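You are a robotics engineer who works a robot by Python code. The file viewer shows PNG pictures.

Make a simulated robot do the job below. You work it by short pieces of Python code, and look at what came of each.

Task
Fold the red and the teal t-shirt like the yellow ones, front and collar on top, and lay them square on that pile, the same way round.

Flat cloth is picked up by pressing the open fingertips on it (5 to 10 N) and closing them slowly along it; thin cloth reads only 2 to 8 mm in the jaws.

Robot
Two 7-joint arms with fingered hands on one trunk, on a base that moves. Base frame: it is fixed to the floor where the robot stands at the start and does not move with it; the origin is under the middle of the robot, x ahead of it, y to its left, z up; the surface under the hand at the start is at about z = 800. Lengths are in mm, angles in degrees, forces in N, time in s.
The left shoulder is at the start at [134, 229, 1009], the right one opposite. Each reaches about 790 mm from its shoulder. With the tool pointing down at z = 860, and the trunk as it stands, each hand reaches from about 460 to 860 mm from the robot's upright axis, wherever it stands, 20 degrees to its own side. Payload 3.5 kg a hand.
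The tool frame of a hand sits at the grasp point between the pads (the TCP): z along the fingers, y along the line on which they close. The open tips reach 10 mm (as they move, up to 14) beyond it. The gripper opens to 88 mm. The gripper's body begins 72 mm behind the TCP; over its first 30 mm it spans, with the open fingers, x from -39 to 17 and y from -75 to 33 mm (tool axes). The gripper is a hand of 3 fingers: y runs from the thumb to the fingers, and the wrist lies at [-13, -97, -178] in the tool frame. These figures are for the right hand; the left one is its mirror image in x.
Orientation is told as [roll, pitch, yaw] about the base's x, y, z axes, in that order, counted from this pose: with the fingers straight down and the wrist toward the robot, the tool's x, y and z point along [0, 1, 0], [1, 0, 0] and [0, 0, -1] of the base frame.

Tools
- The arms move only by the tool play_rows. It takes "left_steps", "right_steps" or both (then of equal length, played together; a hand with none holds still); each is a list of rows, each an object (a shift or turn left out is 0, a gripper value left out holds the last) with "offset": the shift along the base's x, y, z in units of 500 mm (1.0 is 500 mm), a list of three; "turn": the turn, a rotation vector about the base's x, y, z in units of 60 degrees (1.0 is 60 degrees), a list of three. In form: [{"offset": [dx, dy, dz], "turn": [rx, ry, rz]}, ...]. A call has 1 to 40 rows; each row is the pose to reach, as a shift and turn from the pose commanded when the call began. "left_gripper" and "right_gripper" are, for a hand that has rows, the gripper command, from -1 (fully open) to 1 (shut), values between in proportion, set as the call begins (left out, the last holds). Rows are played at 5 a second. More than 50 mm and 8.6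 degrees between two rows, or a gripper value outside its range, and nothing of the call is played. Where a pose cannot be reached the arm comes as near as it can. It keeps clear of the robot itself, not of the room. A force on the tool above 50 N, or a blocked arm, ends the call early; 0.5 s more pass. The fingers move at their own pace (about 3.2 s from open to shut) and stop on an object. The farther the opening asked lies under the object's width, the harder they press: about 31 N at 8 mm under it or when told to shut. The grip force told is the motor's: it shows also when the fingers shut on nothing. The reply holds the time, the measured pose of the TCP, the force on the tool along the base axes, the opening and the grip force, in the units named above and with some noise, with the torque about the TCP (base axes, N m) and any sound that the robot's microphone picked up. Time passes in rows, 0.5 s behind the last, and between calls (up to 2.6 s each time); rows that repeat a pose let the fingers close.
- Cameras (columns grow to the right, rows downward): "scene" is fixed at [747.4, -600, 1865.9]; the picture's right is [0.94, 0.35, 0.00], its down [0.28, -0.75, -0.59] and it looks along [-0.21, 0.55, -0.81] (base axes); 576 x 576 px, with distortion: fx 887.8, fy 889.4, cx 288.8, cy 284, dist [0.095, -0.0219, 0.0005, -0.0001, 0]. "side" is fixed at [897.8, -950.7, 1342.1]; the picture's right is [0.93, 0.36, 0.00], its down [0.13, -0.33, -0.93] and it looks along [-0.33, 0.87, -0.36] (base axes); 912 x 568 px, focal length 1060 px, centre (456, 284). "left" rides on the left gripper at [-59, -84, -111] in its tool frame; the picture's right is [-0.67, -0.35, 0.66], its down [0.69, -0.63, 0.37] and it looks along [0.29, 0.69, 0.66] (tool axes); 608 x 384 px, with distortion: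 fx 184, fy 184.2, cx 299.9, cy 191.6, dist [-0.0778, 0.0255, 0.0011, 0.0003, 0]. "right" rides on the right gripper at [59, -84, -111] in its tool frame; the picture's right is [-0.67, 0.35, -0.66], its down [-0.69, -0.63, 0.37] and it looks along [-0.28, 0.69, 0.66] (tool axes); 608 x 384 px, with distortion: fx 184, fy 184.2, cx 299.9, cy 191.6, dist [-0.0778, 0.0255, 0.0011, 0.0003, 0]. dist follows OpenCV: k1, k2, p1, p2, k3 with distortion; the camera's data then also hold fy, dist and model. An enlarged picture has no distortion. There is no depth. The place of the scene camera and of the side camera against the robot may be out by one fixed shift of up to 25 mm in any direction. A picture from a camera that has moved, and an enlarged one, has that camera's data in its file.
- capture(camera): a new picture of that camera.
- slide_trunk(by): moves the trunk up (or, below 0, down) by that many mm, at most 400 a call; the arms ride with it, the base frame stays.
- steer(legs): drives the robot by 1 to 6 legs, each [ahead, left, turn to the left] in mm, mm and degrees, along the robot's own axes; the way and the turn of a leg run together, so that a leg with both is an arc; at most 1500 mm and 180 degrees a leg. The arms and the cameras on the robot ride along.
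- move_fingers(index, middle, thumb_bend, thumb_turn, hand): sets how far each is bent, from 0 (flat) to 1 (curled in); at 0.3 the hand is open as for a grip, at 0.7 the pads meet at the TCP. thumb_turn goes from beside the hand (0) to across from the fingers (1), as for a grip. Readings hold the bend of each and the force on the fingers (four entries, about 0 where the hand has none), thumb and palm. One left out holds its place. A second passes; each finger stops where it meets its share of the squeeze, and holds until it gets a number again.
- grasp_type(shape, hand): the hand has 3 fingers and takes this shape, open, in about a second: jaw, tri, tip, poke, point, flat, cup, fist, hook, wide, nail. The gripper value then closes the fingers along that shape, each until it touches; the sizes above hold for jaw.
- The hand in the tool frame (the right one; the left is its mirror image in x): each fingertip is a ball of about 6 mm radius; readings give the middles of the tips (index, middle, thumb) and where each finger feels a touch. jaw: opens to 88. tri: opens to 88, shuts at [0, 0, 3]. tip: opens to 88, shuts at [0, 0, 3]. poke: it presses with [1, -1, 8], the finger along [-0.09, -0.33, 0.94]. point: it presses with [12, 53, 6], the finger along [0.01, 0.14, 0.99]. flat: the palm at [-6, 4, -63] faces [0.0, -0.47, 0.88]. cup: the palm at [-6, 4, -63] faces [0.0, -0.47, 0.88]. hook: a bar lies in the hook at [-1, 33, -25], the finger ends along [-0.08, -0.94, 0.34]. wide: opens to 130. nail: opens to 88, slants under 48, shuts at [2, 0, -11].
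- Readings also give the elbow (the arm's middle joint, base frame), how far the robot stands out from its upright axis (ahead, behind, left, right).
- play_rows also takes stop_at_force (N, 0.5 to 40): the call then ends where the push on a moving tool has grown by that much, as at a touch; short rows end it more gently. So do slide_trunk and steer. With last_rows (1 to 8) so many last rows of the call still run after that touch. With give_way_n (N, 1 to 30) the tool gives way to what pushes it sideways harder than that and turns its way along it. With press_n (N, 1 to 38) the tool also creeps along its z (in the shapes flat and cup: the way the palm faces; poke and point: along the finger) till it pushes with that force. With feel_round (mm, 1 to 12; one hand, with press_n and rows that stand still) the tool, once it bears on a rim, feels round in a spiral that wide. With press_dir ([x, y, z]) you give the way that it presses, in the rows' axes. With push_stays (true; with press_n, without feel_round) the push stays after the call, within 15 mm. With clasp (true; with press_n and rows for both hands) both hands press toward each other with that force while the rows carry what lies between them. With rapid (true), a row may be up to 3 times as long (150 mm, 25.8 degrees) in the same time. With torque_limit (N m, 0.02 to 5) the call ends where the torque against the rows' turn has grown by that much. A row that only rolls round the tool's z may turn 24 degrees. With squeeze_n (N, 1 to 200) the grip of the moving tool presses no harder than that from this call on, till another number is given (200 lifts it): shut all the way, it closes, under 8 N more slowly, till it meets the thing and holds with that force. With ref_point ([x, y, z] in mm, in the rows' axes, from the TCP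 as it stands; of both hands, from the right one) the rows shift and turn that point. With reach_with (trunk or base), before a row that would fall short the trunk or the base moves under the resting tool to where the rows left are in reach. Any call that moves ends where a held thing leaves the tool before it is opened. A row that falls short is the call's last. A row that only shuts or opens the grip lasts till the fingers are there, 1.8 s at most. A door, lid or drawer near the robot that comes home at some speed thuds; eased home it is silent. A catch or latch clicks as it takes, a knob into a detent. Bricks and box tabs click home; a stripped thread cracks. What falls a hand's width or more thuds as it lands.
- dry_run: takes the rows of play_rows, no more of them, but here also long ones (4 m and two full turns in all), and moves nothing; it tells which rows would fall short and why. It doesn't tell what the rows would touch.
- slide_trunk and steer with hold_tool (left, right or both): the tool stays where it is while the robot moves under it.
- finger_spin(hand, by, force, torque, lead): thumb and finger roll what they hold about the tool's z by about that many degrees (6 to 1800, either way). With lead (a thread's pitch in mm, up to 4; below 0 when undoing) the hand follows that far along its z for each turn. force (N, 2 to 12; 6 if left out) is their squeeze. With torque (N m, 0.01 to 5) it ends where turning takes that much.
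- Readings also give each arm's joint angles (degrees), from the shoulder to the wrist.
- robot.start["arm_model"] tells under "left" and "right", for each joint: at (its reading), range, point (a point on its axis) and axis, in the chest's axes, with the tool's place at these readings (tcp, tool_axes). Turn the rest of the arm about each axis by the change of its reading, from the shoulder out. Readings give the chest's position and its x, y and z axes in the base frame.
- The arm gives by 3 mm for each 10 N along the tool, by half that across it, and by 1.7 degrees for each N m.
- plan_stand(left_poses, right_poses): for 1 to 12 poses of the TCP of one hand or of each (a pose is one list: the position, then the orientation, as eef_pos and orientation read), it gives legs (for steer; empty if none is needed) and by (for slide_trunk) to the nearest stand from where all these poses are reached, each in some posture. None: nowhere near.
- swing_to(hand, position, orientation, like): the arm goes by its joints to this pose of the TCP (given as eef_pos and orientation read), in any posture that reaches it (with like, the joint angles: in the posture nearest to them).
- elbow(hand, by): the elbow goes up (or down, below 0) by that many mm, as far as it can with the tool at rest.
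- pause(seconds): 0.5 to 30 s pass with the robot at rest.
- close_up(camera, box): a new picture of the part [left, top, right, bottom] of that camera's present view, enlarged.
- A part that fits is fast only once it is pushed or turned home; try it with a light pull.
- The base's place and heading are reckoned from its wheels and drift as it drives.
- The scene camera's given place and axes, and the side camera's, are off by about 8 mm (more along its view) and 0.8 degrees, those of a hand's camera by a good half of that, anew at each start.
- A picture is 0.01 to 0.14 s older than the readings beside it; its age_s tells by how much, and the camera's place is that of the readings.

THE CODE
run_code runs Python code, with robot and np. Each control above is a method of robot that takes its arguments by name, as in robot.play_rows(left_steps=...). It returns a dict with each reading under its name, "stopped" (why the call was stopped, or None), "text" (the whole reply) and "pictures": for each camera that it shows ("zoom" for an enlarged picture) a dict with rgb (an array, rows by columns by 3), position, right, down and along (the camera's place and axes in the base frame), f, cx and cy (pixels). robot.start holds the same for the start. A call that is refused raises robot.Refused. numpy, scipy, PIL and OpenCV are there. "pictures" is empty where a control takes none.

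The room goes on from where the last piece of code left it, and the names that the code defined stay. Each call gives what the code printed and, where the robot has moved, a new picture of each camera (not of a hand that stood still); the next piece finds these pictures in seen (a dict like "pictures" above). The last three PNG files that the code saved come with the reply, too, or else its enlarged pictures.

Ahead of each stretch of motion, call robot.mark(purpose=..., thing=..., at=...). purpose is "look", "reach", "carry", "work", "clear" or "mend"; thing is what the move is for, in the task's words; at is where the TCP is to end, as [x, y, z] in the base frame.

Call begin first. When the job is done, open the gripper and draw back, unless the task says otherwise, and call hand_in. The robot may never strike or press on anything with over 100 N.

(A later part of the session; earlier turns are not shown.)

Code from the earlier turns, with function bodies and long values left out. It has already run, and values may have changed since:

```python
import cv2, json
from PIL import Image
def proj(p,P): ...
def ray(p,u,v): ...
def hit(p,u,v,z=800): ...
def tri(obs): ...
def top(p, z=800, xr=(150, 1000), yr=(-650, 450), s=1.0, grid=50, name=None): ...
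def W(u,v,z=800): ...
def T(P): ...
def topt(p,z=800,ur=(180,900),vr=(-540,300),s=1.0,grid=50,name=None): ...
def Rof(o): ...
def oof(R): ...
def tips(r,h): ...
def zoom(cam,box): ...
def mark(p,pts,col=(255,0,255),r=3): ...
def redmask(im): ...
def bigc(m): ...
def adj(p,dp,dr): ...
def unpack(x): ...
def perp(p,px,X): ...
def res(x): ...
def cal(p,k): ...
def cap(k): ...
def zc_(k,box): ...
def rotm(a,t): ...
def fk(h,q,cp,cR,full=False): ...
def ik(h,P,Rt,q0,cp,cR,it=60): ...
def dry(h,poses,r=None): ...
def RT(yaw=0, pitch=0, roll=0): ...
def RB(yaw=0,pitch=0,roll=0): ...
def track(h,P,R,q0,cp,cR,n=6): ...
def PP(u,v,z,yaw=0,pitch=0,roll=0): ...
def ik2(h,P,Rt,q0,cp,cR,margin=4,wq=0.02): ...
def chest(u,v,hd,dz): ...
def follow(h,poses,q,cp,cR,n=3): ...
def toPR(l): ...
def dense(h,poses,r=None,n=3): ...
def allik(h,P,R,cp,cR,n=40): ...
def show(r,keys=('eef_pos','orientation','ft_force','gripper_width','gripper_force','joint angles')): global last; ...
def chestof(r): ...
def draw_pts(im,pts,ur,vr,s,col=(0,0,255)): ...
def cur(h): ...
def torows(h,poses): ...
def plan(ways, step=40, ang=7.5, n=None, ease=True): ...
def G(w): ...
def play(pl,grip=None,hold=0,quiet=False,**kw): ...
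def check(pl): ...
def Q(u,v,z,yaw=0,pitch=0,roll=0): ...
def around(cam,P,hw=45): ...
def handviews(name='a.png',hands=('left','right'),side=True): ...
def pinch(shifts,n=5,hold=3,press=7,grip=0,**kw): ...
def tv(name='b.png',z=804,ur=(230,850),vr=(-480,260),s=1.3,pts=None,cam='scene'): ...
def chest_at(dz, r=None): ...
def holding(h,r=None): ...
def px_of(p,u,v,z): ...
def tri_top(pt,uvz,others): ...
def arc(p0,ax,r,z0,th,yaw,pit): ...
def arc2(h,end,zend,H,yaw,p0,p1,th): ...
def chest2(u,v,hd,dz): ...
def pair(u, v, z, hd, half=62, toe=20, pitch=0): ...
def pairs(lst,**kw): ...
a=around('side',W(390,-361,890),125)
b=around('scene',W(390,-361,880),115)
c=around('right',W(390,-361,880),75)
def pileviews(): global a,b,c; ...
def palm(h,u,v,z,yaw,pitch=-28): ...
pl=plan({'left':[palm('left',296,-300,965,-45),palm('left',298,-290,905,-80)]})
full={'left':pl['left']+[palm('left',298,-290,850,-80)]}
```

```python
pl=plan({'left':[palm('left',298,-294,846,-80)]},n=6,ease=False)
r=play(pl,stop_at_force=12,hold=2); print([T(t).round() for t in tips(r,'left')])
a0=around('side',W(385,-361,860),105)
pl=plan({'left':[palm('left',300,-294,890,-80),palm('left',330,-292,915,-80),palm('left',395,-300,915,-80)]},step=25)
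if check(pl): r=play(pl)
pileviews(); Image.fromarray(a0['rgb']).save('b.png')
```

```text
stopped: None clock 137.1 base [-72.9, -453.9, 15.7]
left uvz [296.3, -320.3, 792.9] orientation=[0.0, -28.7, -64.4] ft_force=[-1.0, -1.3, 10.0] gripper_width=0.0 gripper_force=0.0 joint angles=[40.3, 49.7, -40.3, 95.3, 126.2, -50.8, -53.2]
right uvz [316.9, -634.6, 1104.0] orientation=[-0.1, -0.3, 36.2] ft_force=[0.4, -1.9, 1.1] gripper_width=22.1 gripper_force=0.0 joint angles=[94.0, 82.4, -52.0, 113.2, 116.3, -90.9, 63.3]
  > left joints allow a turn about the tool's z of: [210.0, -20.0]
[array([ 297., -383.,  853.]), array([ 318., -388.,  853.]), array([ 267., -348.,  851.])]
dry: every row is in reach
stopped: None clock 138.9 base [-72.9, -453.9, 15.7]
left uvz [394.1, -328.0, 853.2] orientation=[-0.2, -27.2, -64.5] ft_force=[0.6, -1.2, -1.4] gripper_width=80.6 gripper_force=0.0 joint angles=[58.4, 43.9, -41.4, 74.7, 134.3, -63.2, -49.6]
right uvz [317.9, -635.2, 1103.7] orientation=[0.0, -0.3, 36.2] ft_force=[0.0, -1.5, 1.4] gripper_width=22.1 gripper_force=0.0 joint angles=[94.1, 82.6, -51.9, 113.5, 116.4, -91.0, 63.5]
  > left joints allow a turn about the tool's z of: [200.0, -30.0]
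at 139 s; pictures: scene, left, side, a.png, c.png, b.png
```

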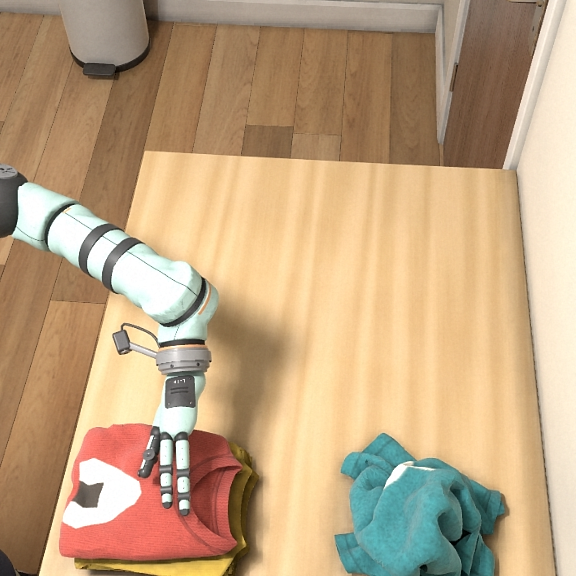

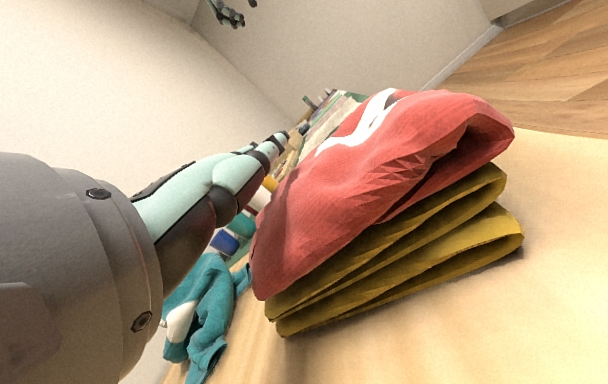

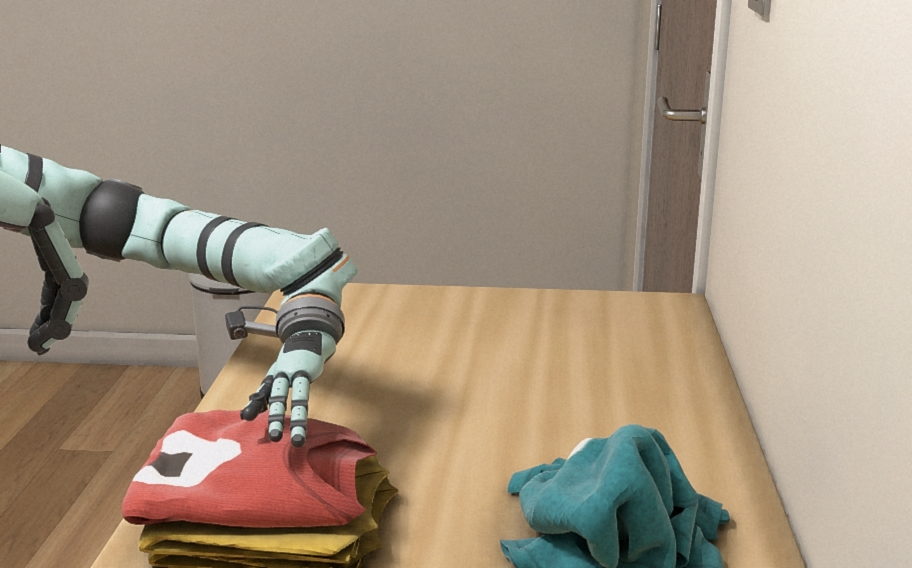

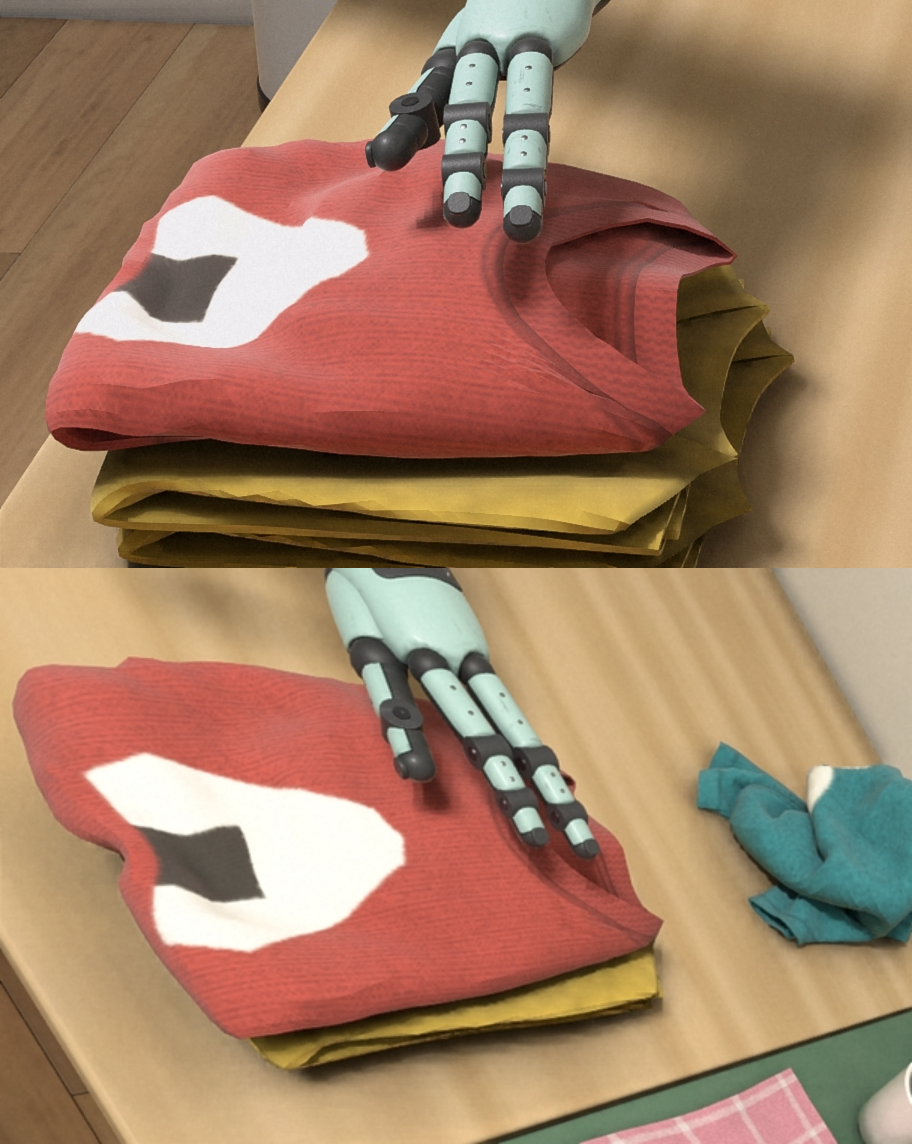

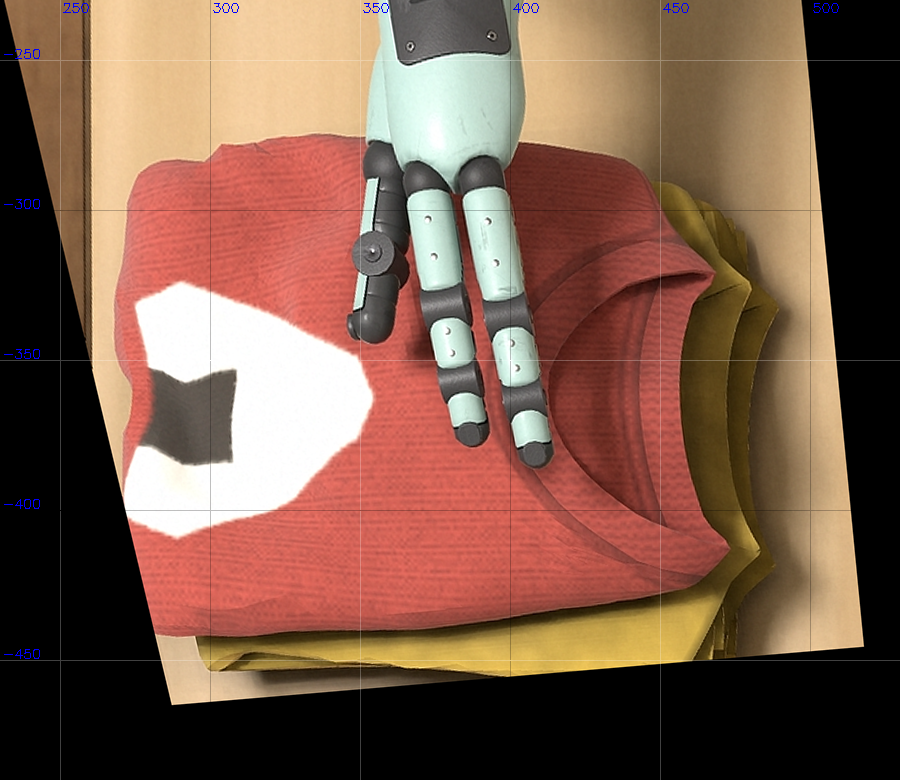

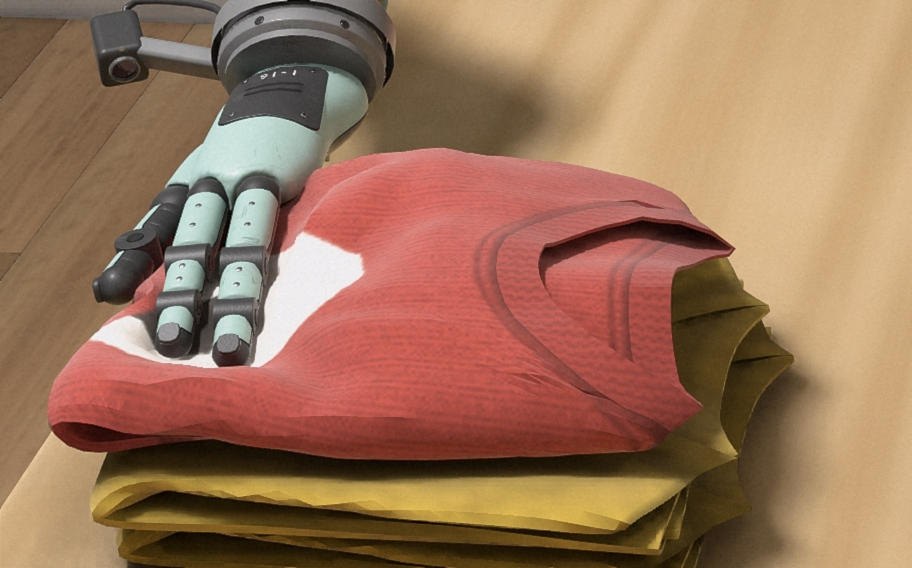

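```python
pl=plan({'left':[palm('left',398,-312,850,-80)]},n=6,ease=False)
r=play(pl,stop_at_force=13,hold=2); print([T(t).round() for t in tips(r,'left')])
robot.mark(purpose='clear',thing='folded red t-shirt',at=W(430,-200,960).tolist())
pl=plan({'left':[palm('left',398,-310,900,-80),palm('left',405,-260,960,-62),palm('left',410,-170,1010,-35)]},step=35)
if check(pl): r=play(pl)
pileviews()
```

```text
stopped: stopped in row 7 (left hand): the force on the tool changed by as much as was asked; the commanded pose now lies on the row's line, as far along as the tool got clock 142.1 base [-72.9, -453.9, 15.7]
left uvz [396.8, -337.0, 802.2] orientation=[-0.5, -28.0, -63.9] ft_force=[3.0, -0.6, 4.2] gripper_width=0.0 gripper_force=0.2 joint angles=[55.5, 37.6, -40.1, 67.0, 133.3, -63.4, -56.9]
right uvz [317.3, -635.1, 1103.8] orientation=[0.0, -0.3, 36.2] ft_force=[0.3, -1.2, 1.1] gripper_width=22.1 gripper_force=0.0 joint angles=[94.1, 82.5, -52.0, 113.3, 116.4, -90.9, 63.4]
  > left joints allow a turn about the tool's z of: [50.0, -30.0]
[array([ 398., -400.,  858.]), array([ 418., -405.,  858.]), array([ 368., -365.,  860.])]
dry: every row is in reach
stopped: None clock 144.8 base [-72.9, -453.9, 15.7]
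left uvz [427.8, -189.8, 950.5] orientation=[0.4, -28.0, -19.4] ft_force=[0.6, -0.5, -0.9] gripper_width=0.0 gripper_force=0.0 joint angles=[58.0, 74.3, -46.2, 102.3, 80.8, -28.7, 17.6]
right uvz [317.4, -634.3, 1104.0] orientation=[-0.1, -0.3, 36.2] ft_force=[0.3, -0.9, 1.5] gripper_width=22.1 gripper_force=0.2 joint angles=[94.2, 82.5, -51.9, 113.4, 116.5, -91.0, 63.4]
  > left joints allow a turn about the tool's z of: [0.0, 0.0]
at 145 s; pictures: scene, left, side, a.png, c.png
```

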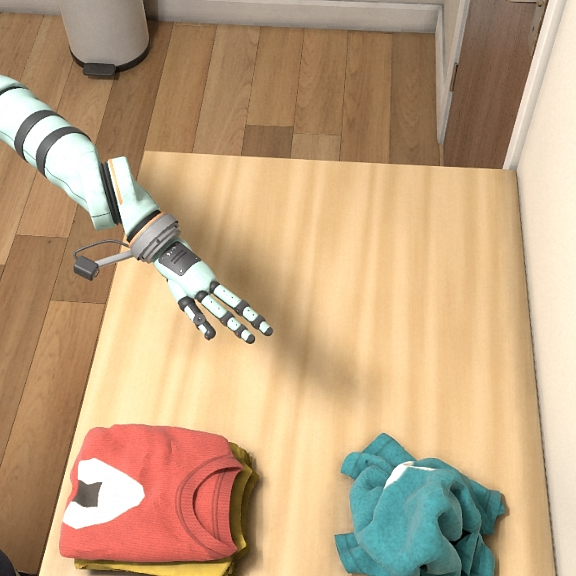

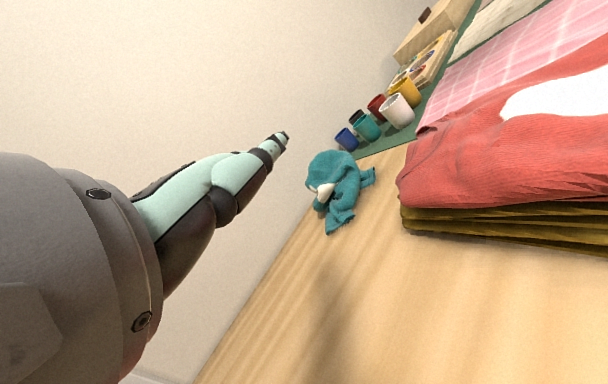

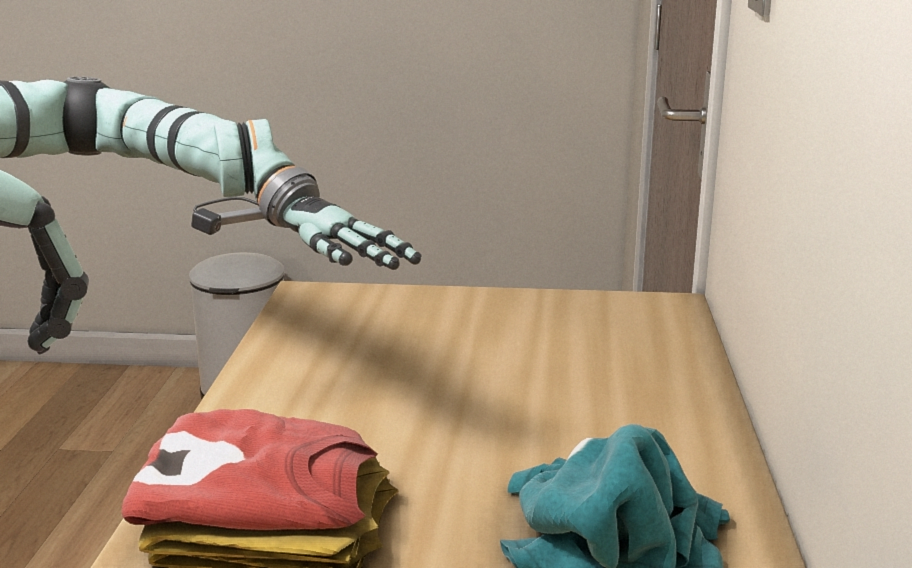

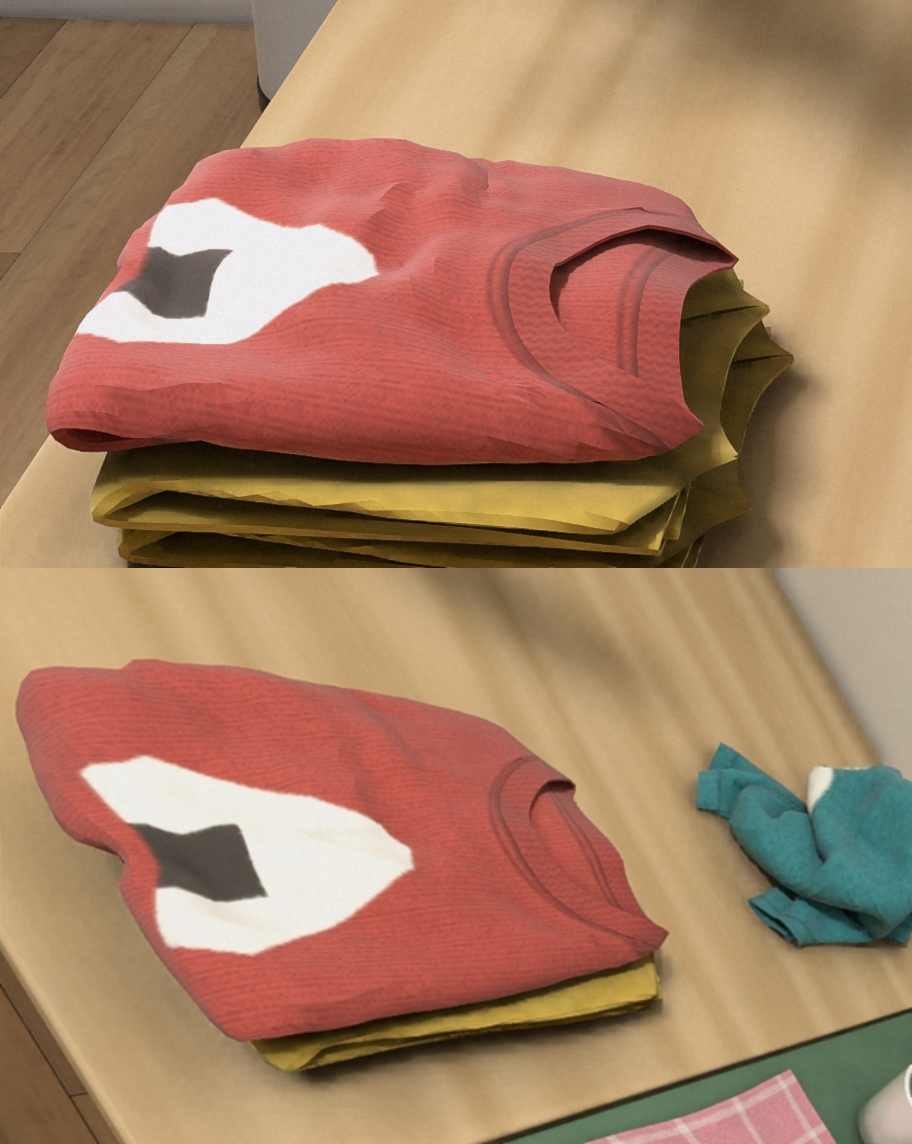

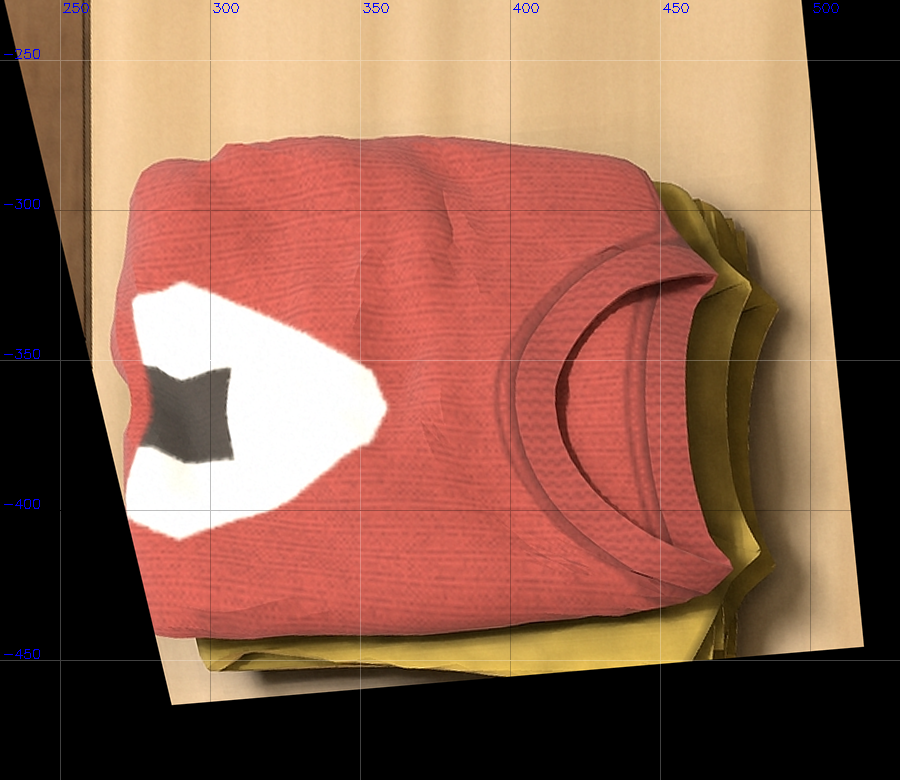

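```python
HC=W(690,-345,830)
ta=around('side',HC,85); tb=around('scene',W(690,-320,820),85); tc=around('right',HC,32); td=around('left',HC,45)
Image.fromarray(ta['rgb']).save('a.png'); Image.fromarray(cv2.resize(tb['rgb'],None,fx=1.6,fy=1.6,interpolation=cv2.INTER_CUBIC)).save('b.png')
Image.fromarray(np.vstack([cv2.resize(t['rgb'],None,fx=1.5,fy=1.5,interpolation=cv2.INTER_CUBIC) for t in(tc,td)])).save('c.png')
```

```text
at 145 s; pictures: a.png, b.png, c.png
```

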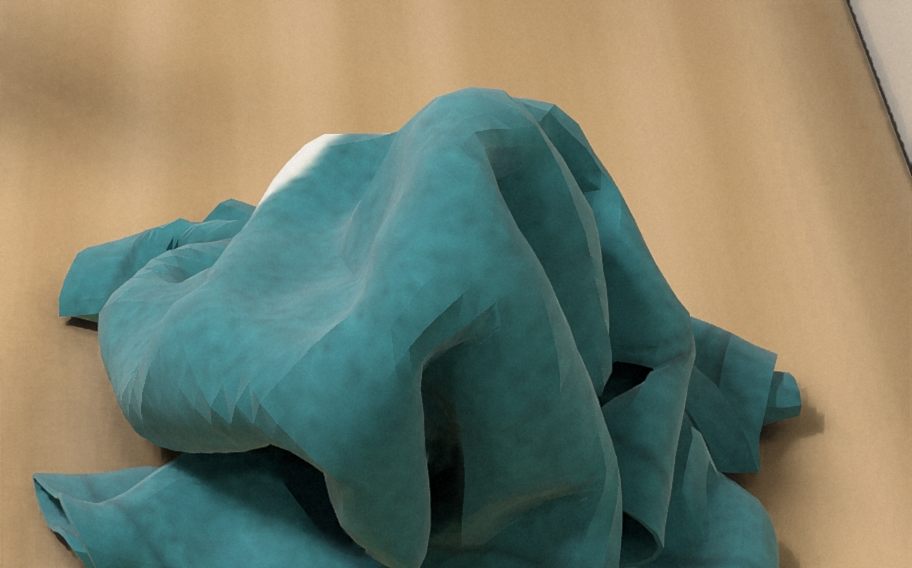

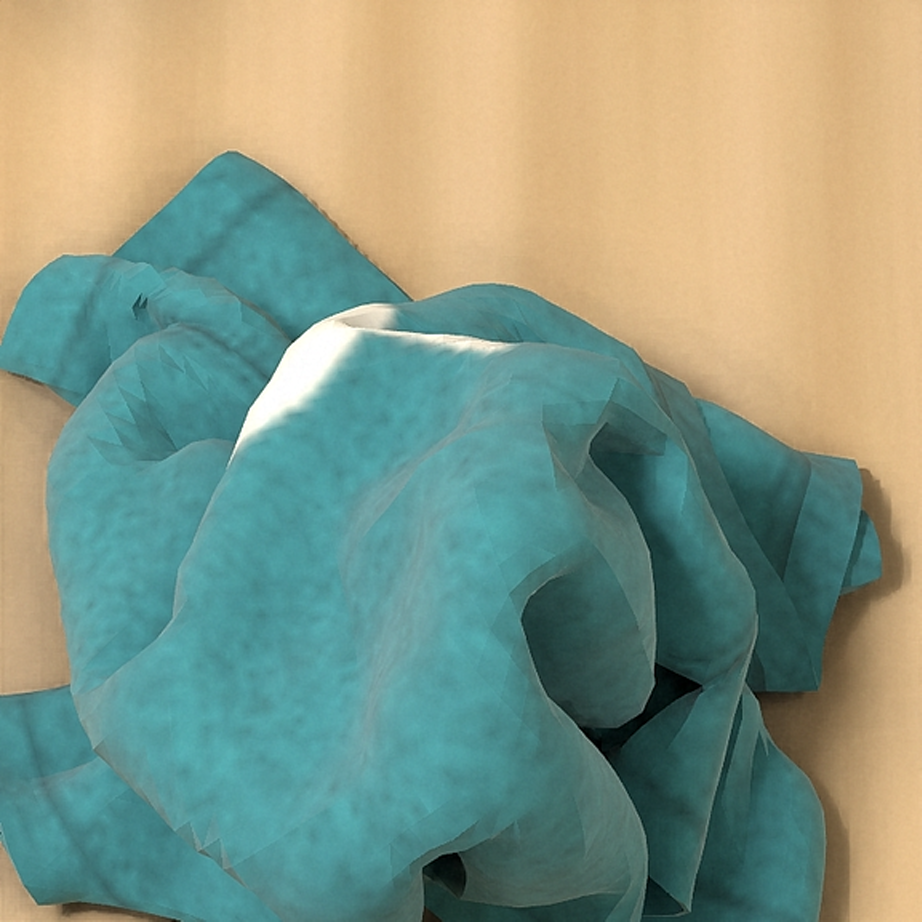

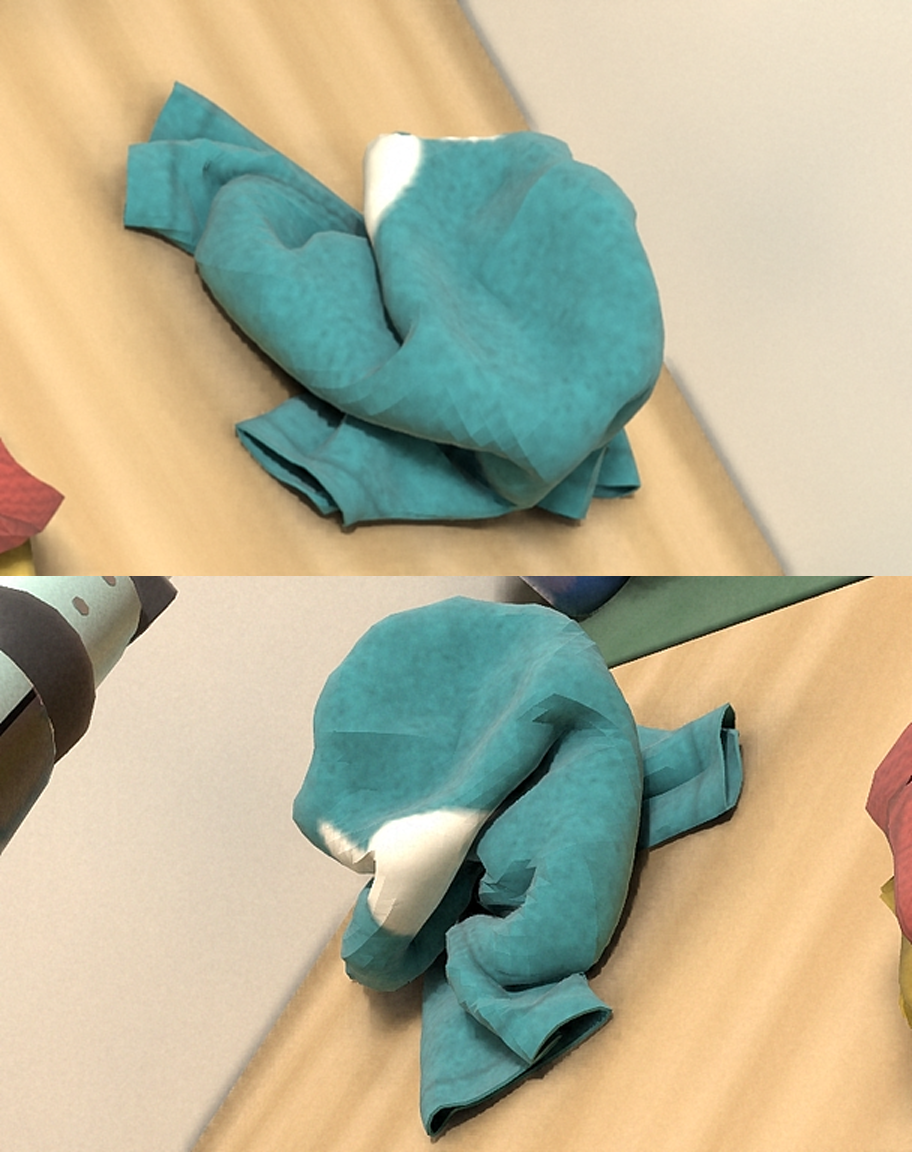

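```python
t1=around('right',W(610,-395,810),12); t2=around('left',W(600,-392,810),14); t3=around('right',W(700,-425,810),14); t4=around('left',W(615,-272,812),18)
Image.fromarray(np.vstack([np.hstack([t1['rgb'],t2['rgb']]),np.hstack([t3['rgb'],t4['rgb']])])).save('a.png')
t5=around('scene',W(610,-390,810),35); t6=around('scene',W(760,-340,810),45)
Image.fromarray(np.hstack([t5['rgb'],t6['rgb']])).save('b.png')
t7=around('side',W(620,-385,815),35); t8=around('side',W(765,-330,815),40)
Image.fromarray(np.vstack([t7['rgb'],t8['rgb']])).save('c.png')
```

```text
at 145 s; pictures: a.png, b.png, c.png
```

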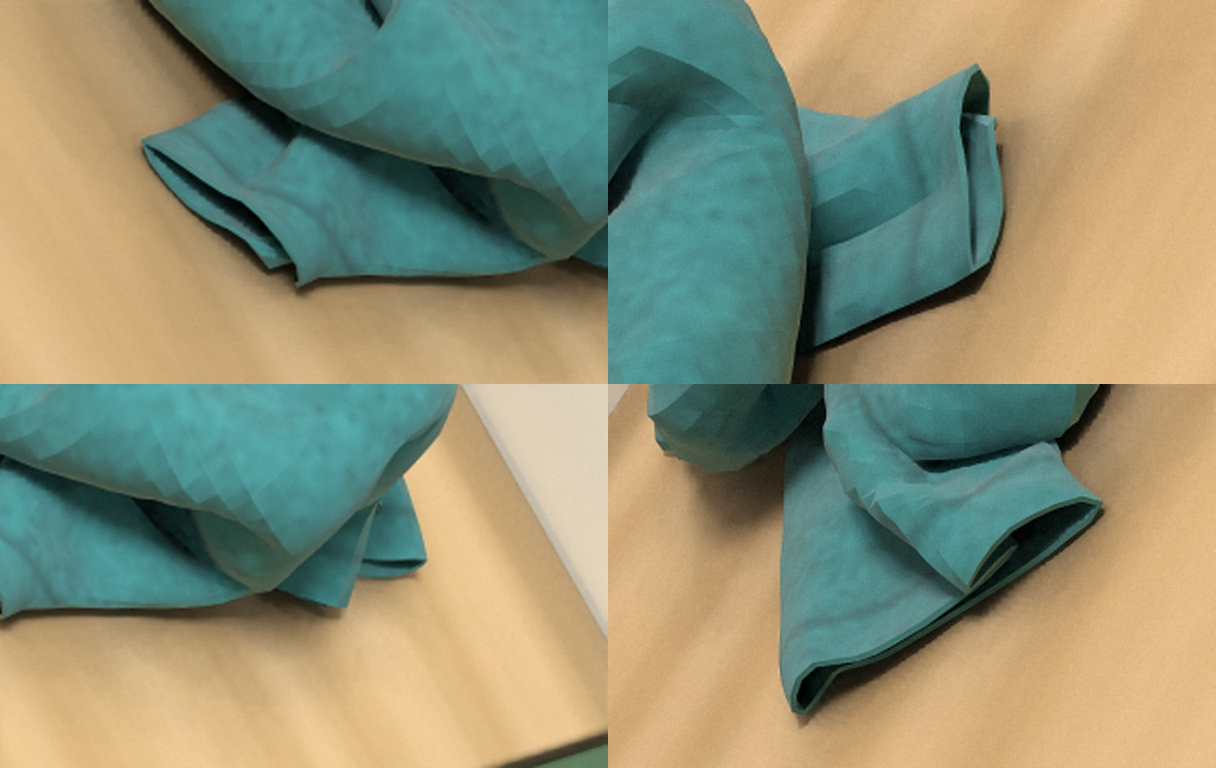

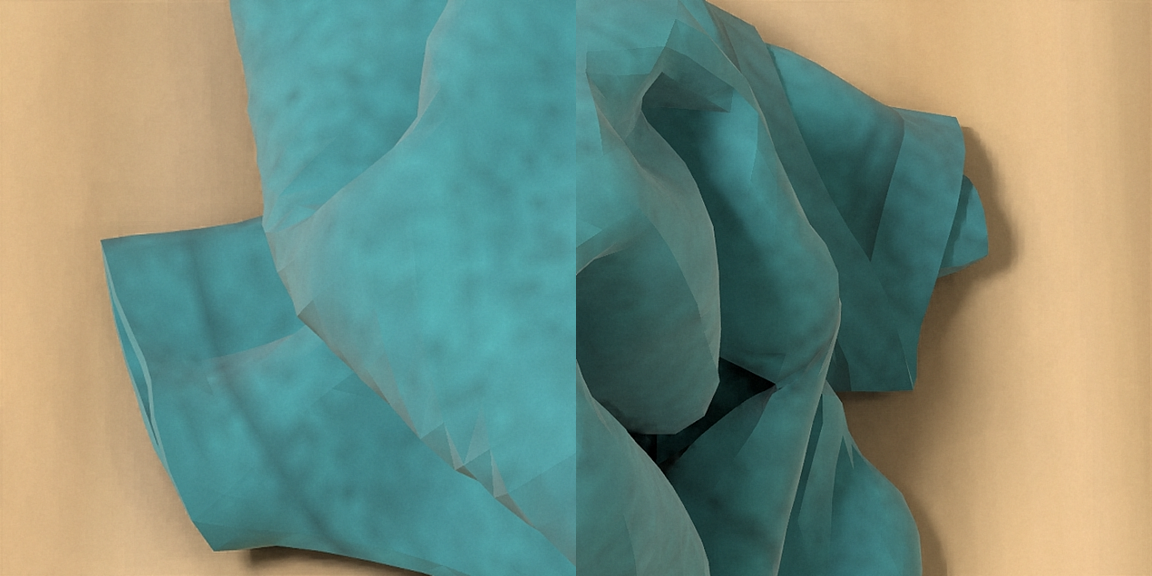

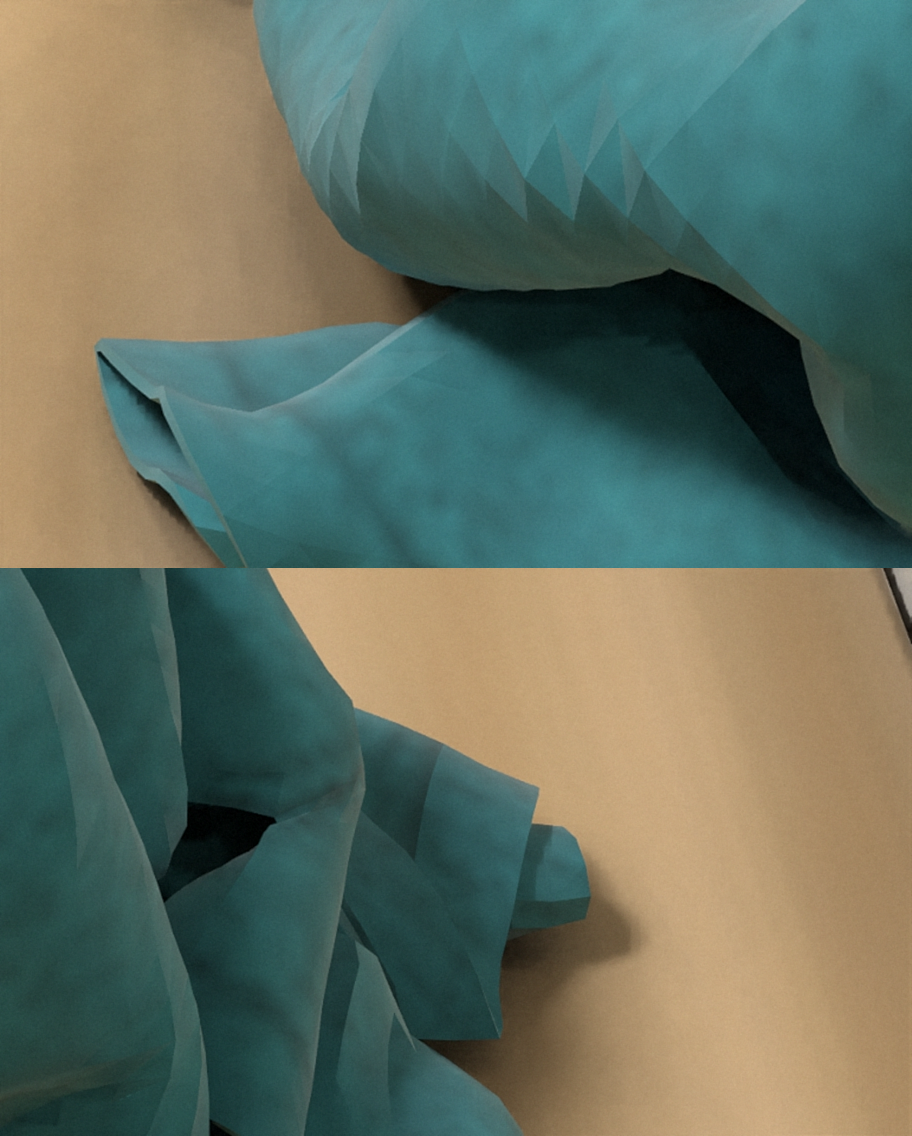

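```python
robot.mark(purpose='reach',thing='teal t-shirt',at=W(637,-255,812).tolist())
r=robot.steer(legs=[[150,290,0]]); show(r); print(T([*r['robot x, y, heading'][:2],0]))
r=robot.slide_trunk(by=-90,hold_tool='both'); show(r)
r=robot.grasp_type(shape='jaw',hand='left'); show(r)
s1=around('scene',W(625,-270,810),40); s2=around('scene',W(610,-390,810),35)
i1=topt(s1,z=806,ur=(570,690),vr=(-330,-220),s=5,grid=10); i2=topt(s2,z=806,ur=(560,680),vr=(-440,-330),s=5,grid=10)
Image.fromarray(np.hstack([i1,i2])).save('a.png')
i1=topt(around('left',W(640,-300,806),45),z=806,ur=(540,780),vr=(-450,-210),s=2.5,grid=10); i2=topt(around('right',W(640,-330,806),60),z=806,ur=(540,780),vr=(-450,-210),s=2.5,grid=10)
Image.fromarray(np.hstack([i1,i2])).save('b.png')
```

```text
stopped: None clock 147.6 base [-2.6, -139.8, 15.7]
left uvz [581.8, 91.8, 950.5] orientation=[0.4, -28.0, -19.4] ft_force=[-0.4, 0.2, -1.1] gripper_width=0.0 gripper_force=0.1 joint angles=[58.0, 74.3, -46.2, 102.3, 80.8, -28.7, 17.6]
right uvz [471.5, -352.6, 1104.0] orientation=[-0.1, -0.2, 36.2] ft_force=[-0.3, -0.7, 0.1] gripper_width=22.1 gripper_force=0.0 joint angles=[94.2, 82.5, -51.9, 113.4, 116.5, -91.0, 63.5]
[ -40.33294089 -133.88074499    0.        ]
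stopped: None clock 149.6 base [-2.6, -139.8, 15.7]
left uvz [581.1, 91.8, 951.5] orientation=[0.4, -28.0, -19.4] ft_force=[-0.3, -0.1, -0.9] gripper_width=0.0 gripper_force=0.1 joint angles=[70.3, 88.4, -37.3, 112.7, 92.7, -39.5, 26.0]
right uvz [470.5, -353.0, 1104.8] orientation=[-0.1, -0.3, 36.2] ft_force=[-0.1, -0.9, 0.6] gripper_width=22.1 gripper_force=0.1 joint angles=[118.5, 84.5, -49.4, 107.2, 136.1, -111.6, 71.9]
stopped: None clock 150.5 base [-2.7, -139.9, 15.7]
left uvz [581.4, 91.8, 950.5] orientation=[0.4, -28.0, -19.4] ft_force=[-0.2, -0.2, -0.9] gripper_width=82.3 gripper_force=0.0 joint angles=[70.2, 88.4, -37.3, 112.7, 92.6, -39.4, 26.0]
right uvz [471.4, -352.8, 1103.9] orientation=[-0.1, -0.2, 36.2] ft_force=[-0.2, -0.8, 0.8] gripper_width=22.1 gripper_force=0.0 joint angles=[118.3, 84.5, -49.4, 107.2, 136.0, -111.5, 71.9]
at 151 s; pictures: scene, right, left, side, a.png, b.png
```

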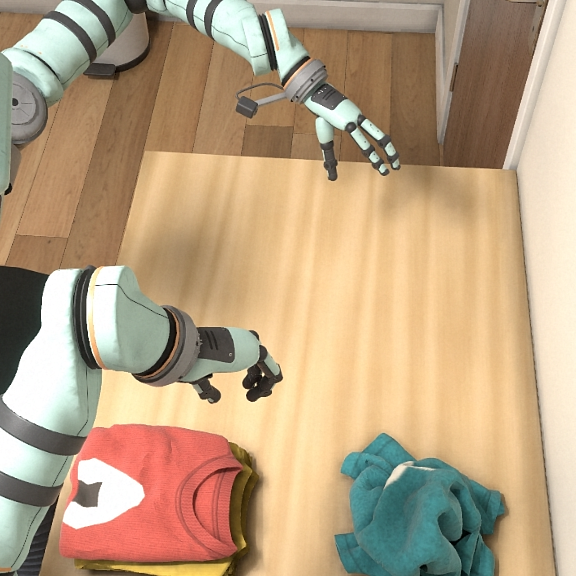

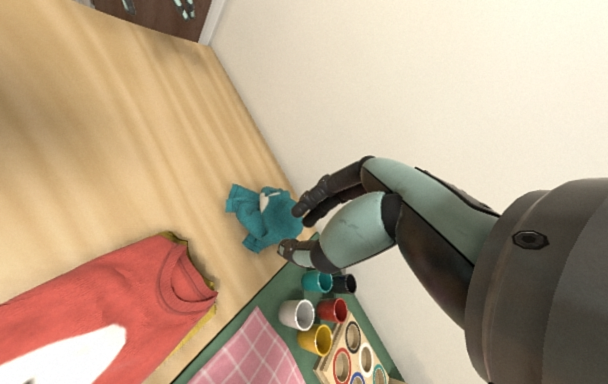

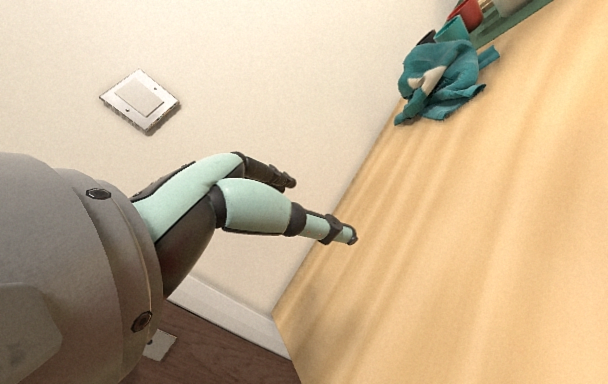

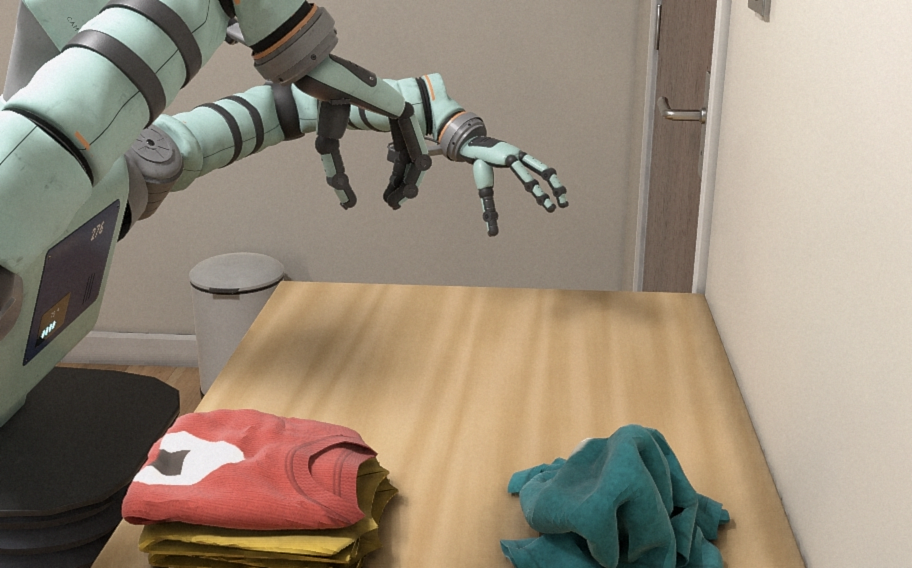

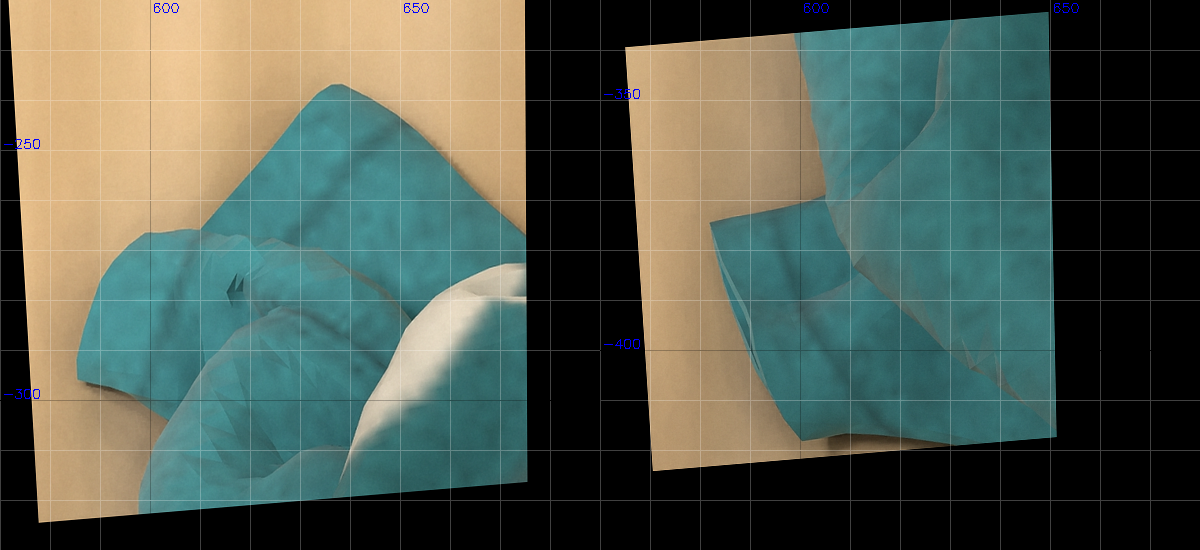

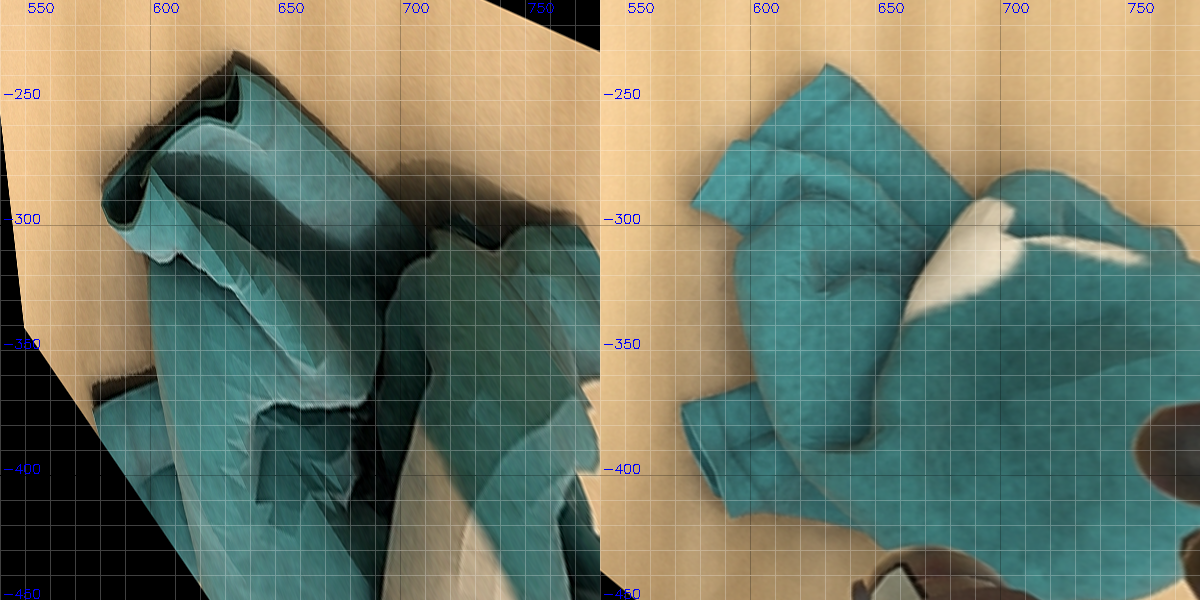

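```python
robot.mark(purpose='reach',thing='teal t-shirt, hem corner',at=W(594,-388,812).tolist())
pl=plan({'right':[Q(560,-385,960,80),Q(588,-388,880,106),Q(593,-388,845,108),Q(594,-388,817,108)]})
full={'right':pl['right']+[Q(594,-388,811,108),Q(585,-390,950,100),Q(570,-300,1150,70,-15),Q(560,-200,1330,50,-35)]}
if check(full):
    r=play(pl,{'right':28})
    r=play({'right':[cur('right')]*5},press_n=7); print([T(t).round(1) for t in tips(r,'right')])
    handviews(hands=('right',))
```

```text
dry: every row is in reach
stopped: None clock 154.8 base [-2.6, -139.8, 15.7]
left uvz [581.6, 91.9, 950.2] orientation=[0.3, -28.0, -19.4] ft_force=[-0.1, -0.4, -0.7] gripper_width=78.7 gripper_force=0.1 joint angles=[70.1, 88.5, -37.3, 112.8, 92.6, -39.3, 26.1]
right uvz [593.6, -389.2, 817.2] orientation=[0.1, 0.0, 123.7] ft_force=[-0.3, -0.1, 1.3] gripper_width=27.7 gripper_force=0.1 joint angles=[83.8, 51.6, -38.1, 54.1, 149.4, -126.5, -41.5]
  > right joints allow a turn about the tool's z of: [180.0, -20.0]
stopped: None clock 156.6 base [-2.6, -139.8, 15.7]
left uvz [581.2, 92.1, 950.3] orientation=[0.3, -28.0, -19.4] ft_force=[0.0, -0.3, -0.7] gripper_width=78.7 gripper_force=0.1 joint angles=[70.1, 88.4, -37.3, 112.8, 92.5, -39.3, 26.1]
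right uvz [593.9, -388.7, 812.0] orientation=[0.1, 0.1, 123.7] ft_force=[0.2, 0.1, 3.6] gripper_width=26.3 gripper_force=0.1 joint angles=[83.3, 51.2, -37.9, 53.8, 148.6, -126.1, -42.2]
  > right joints allow a turn about the tool's z of: [180.0, -20.0]
[array([ 582.6, -370.9,  807.2]), array([ 596.8, -366.7,  808.8]), array([ 600.5, -407.9,  809.6])]
at 158 s; pictures: scene, right, left, side, a.png
```

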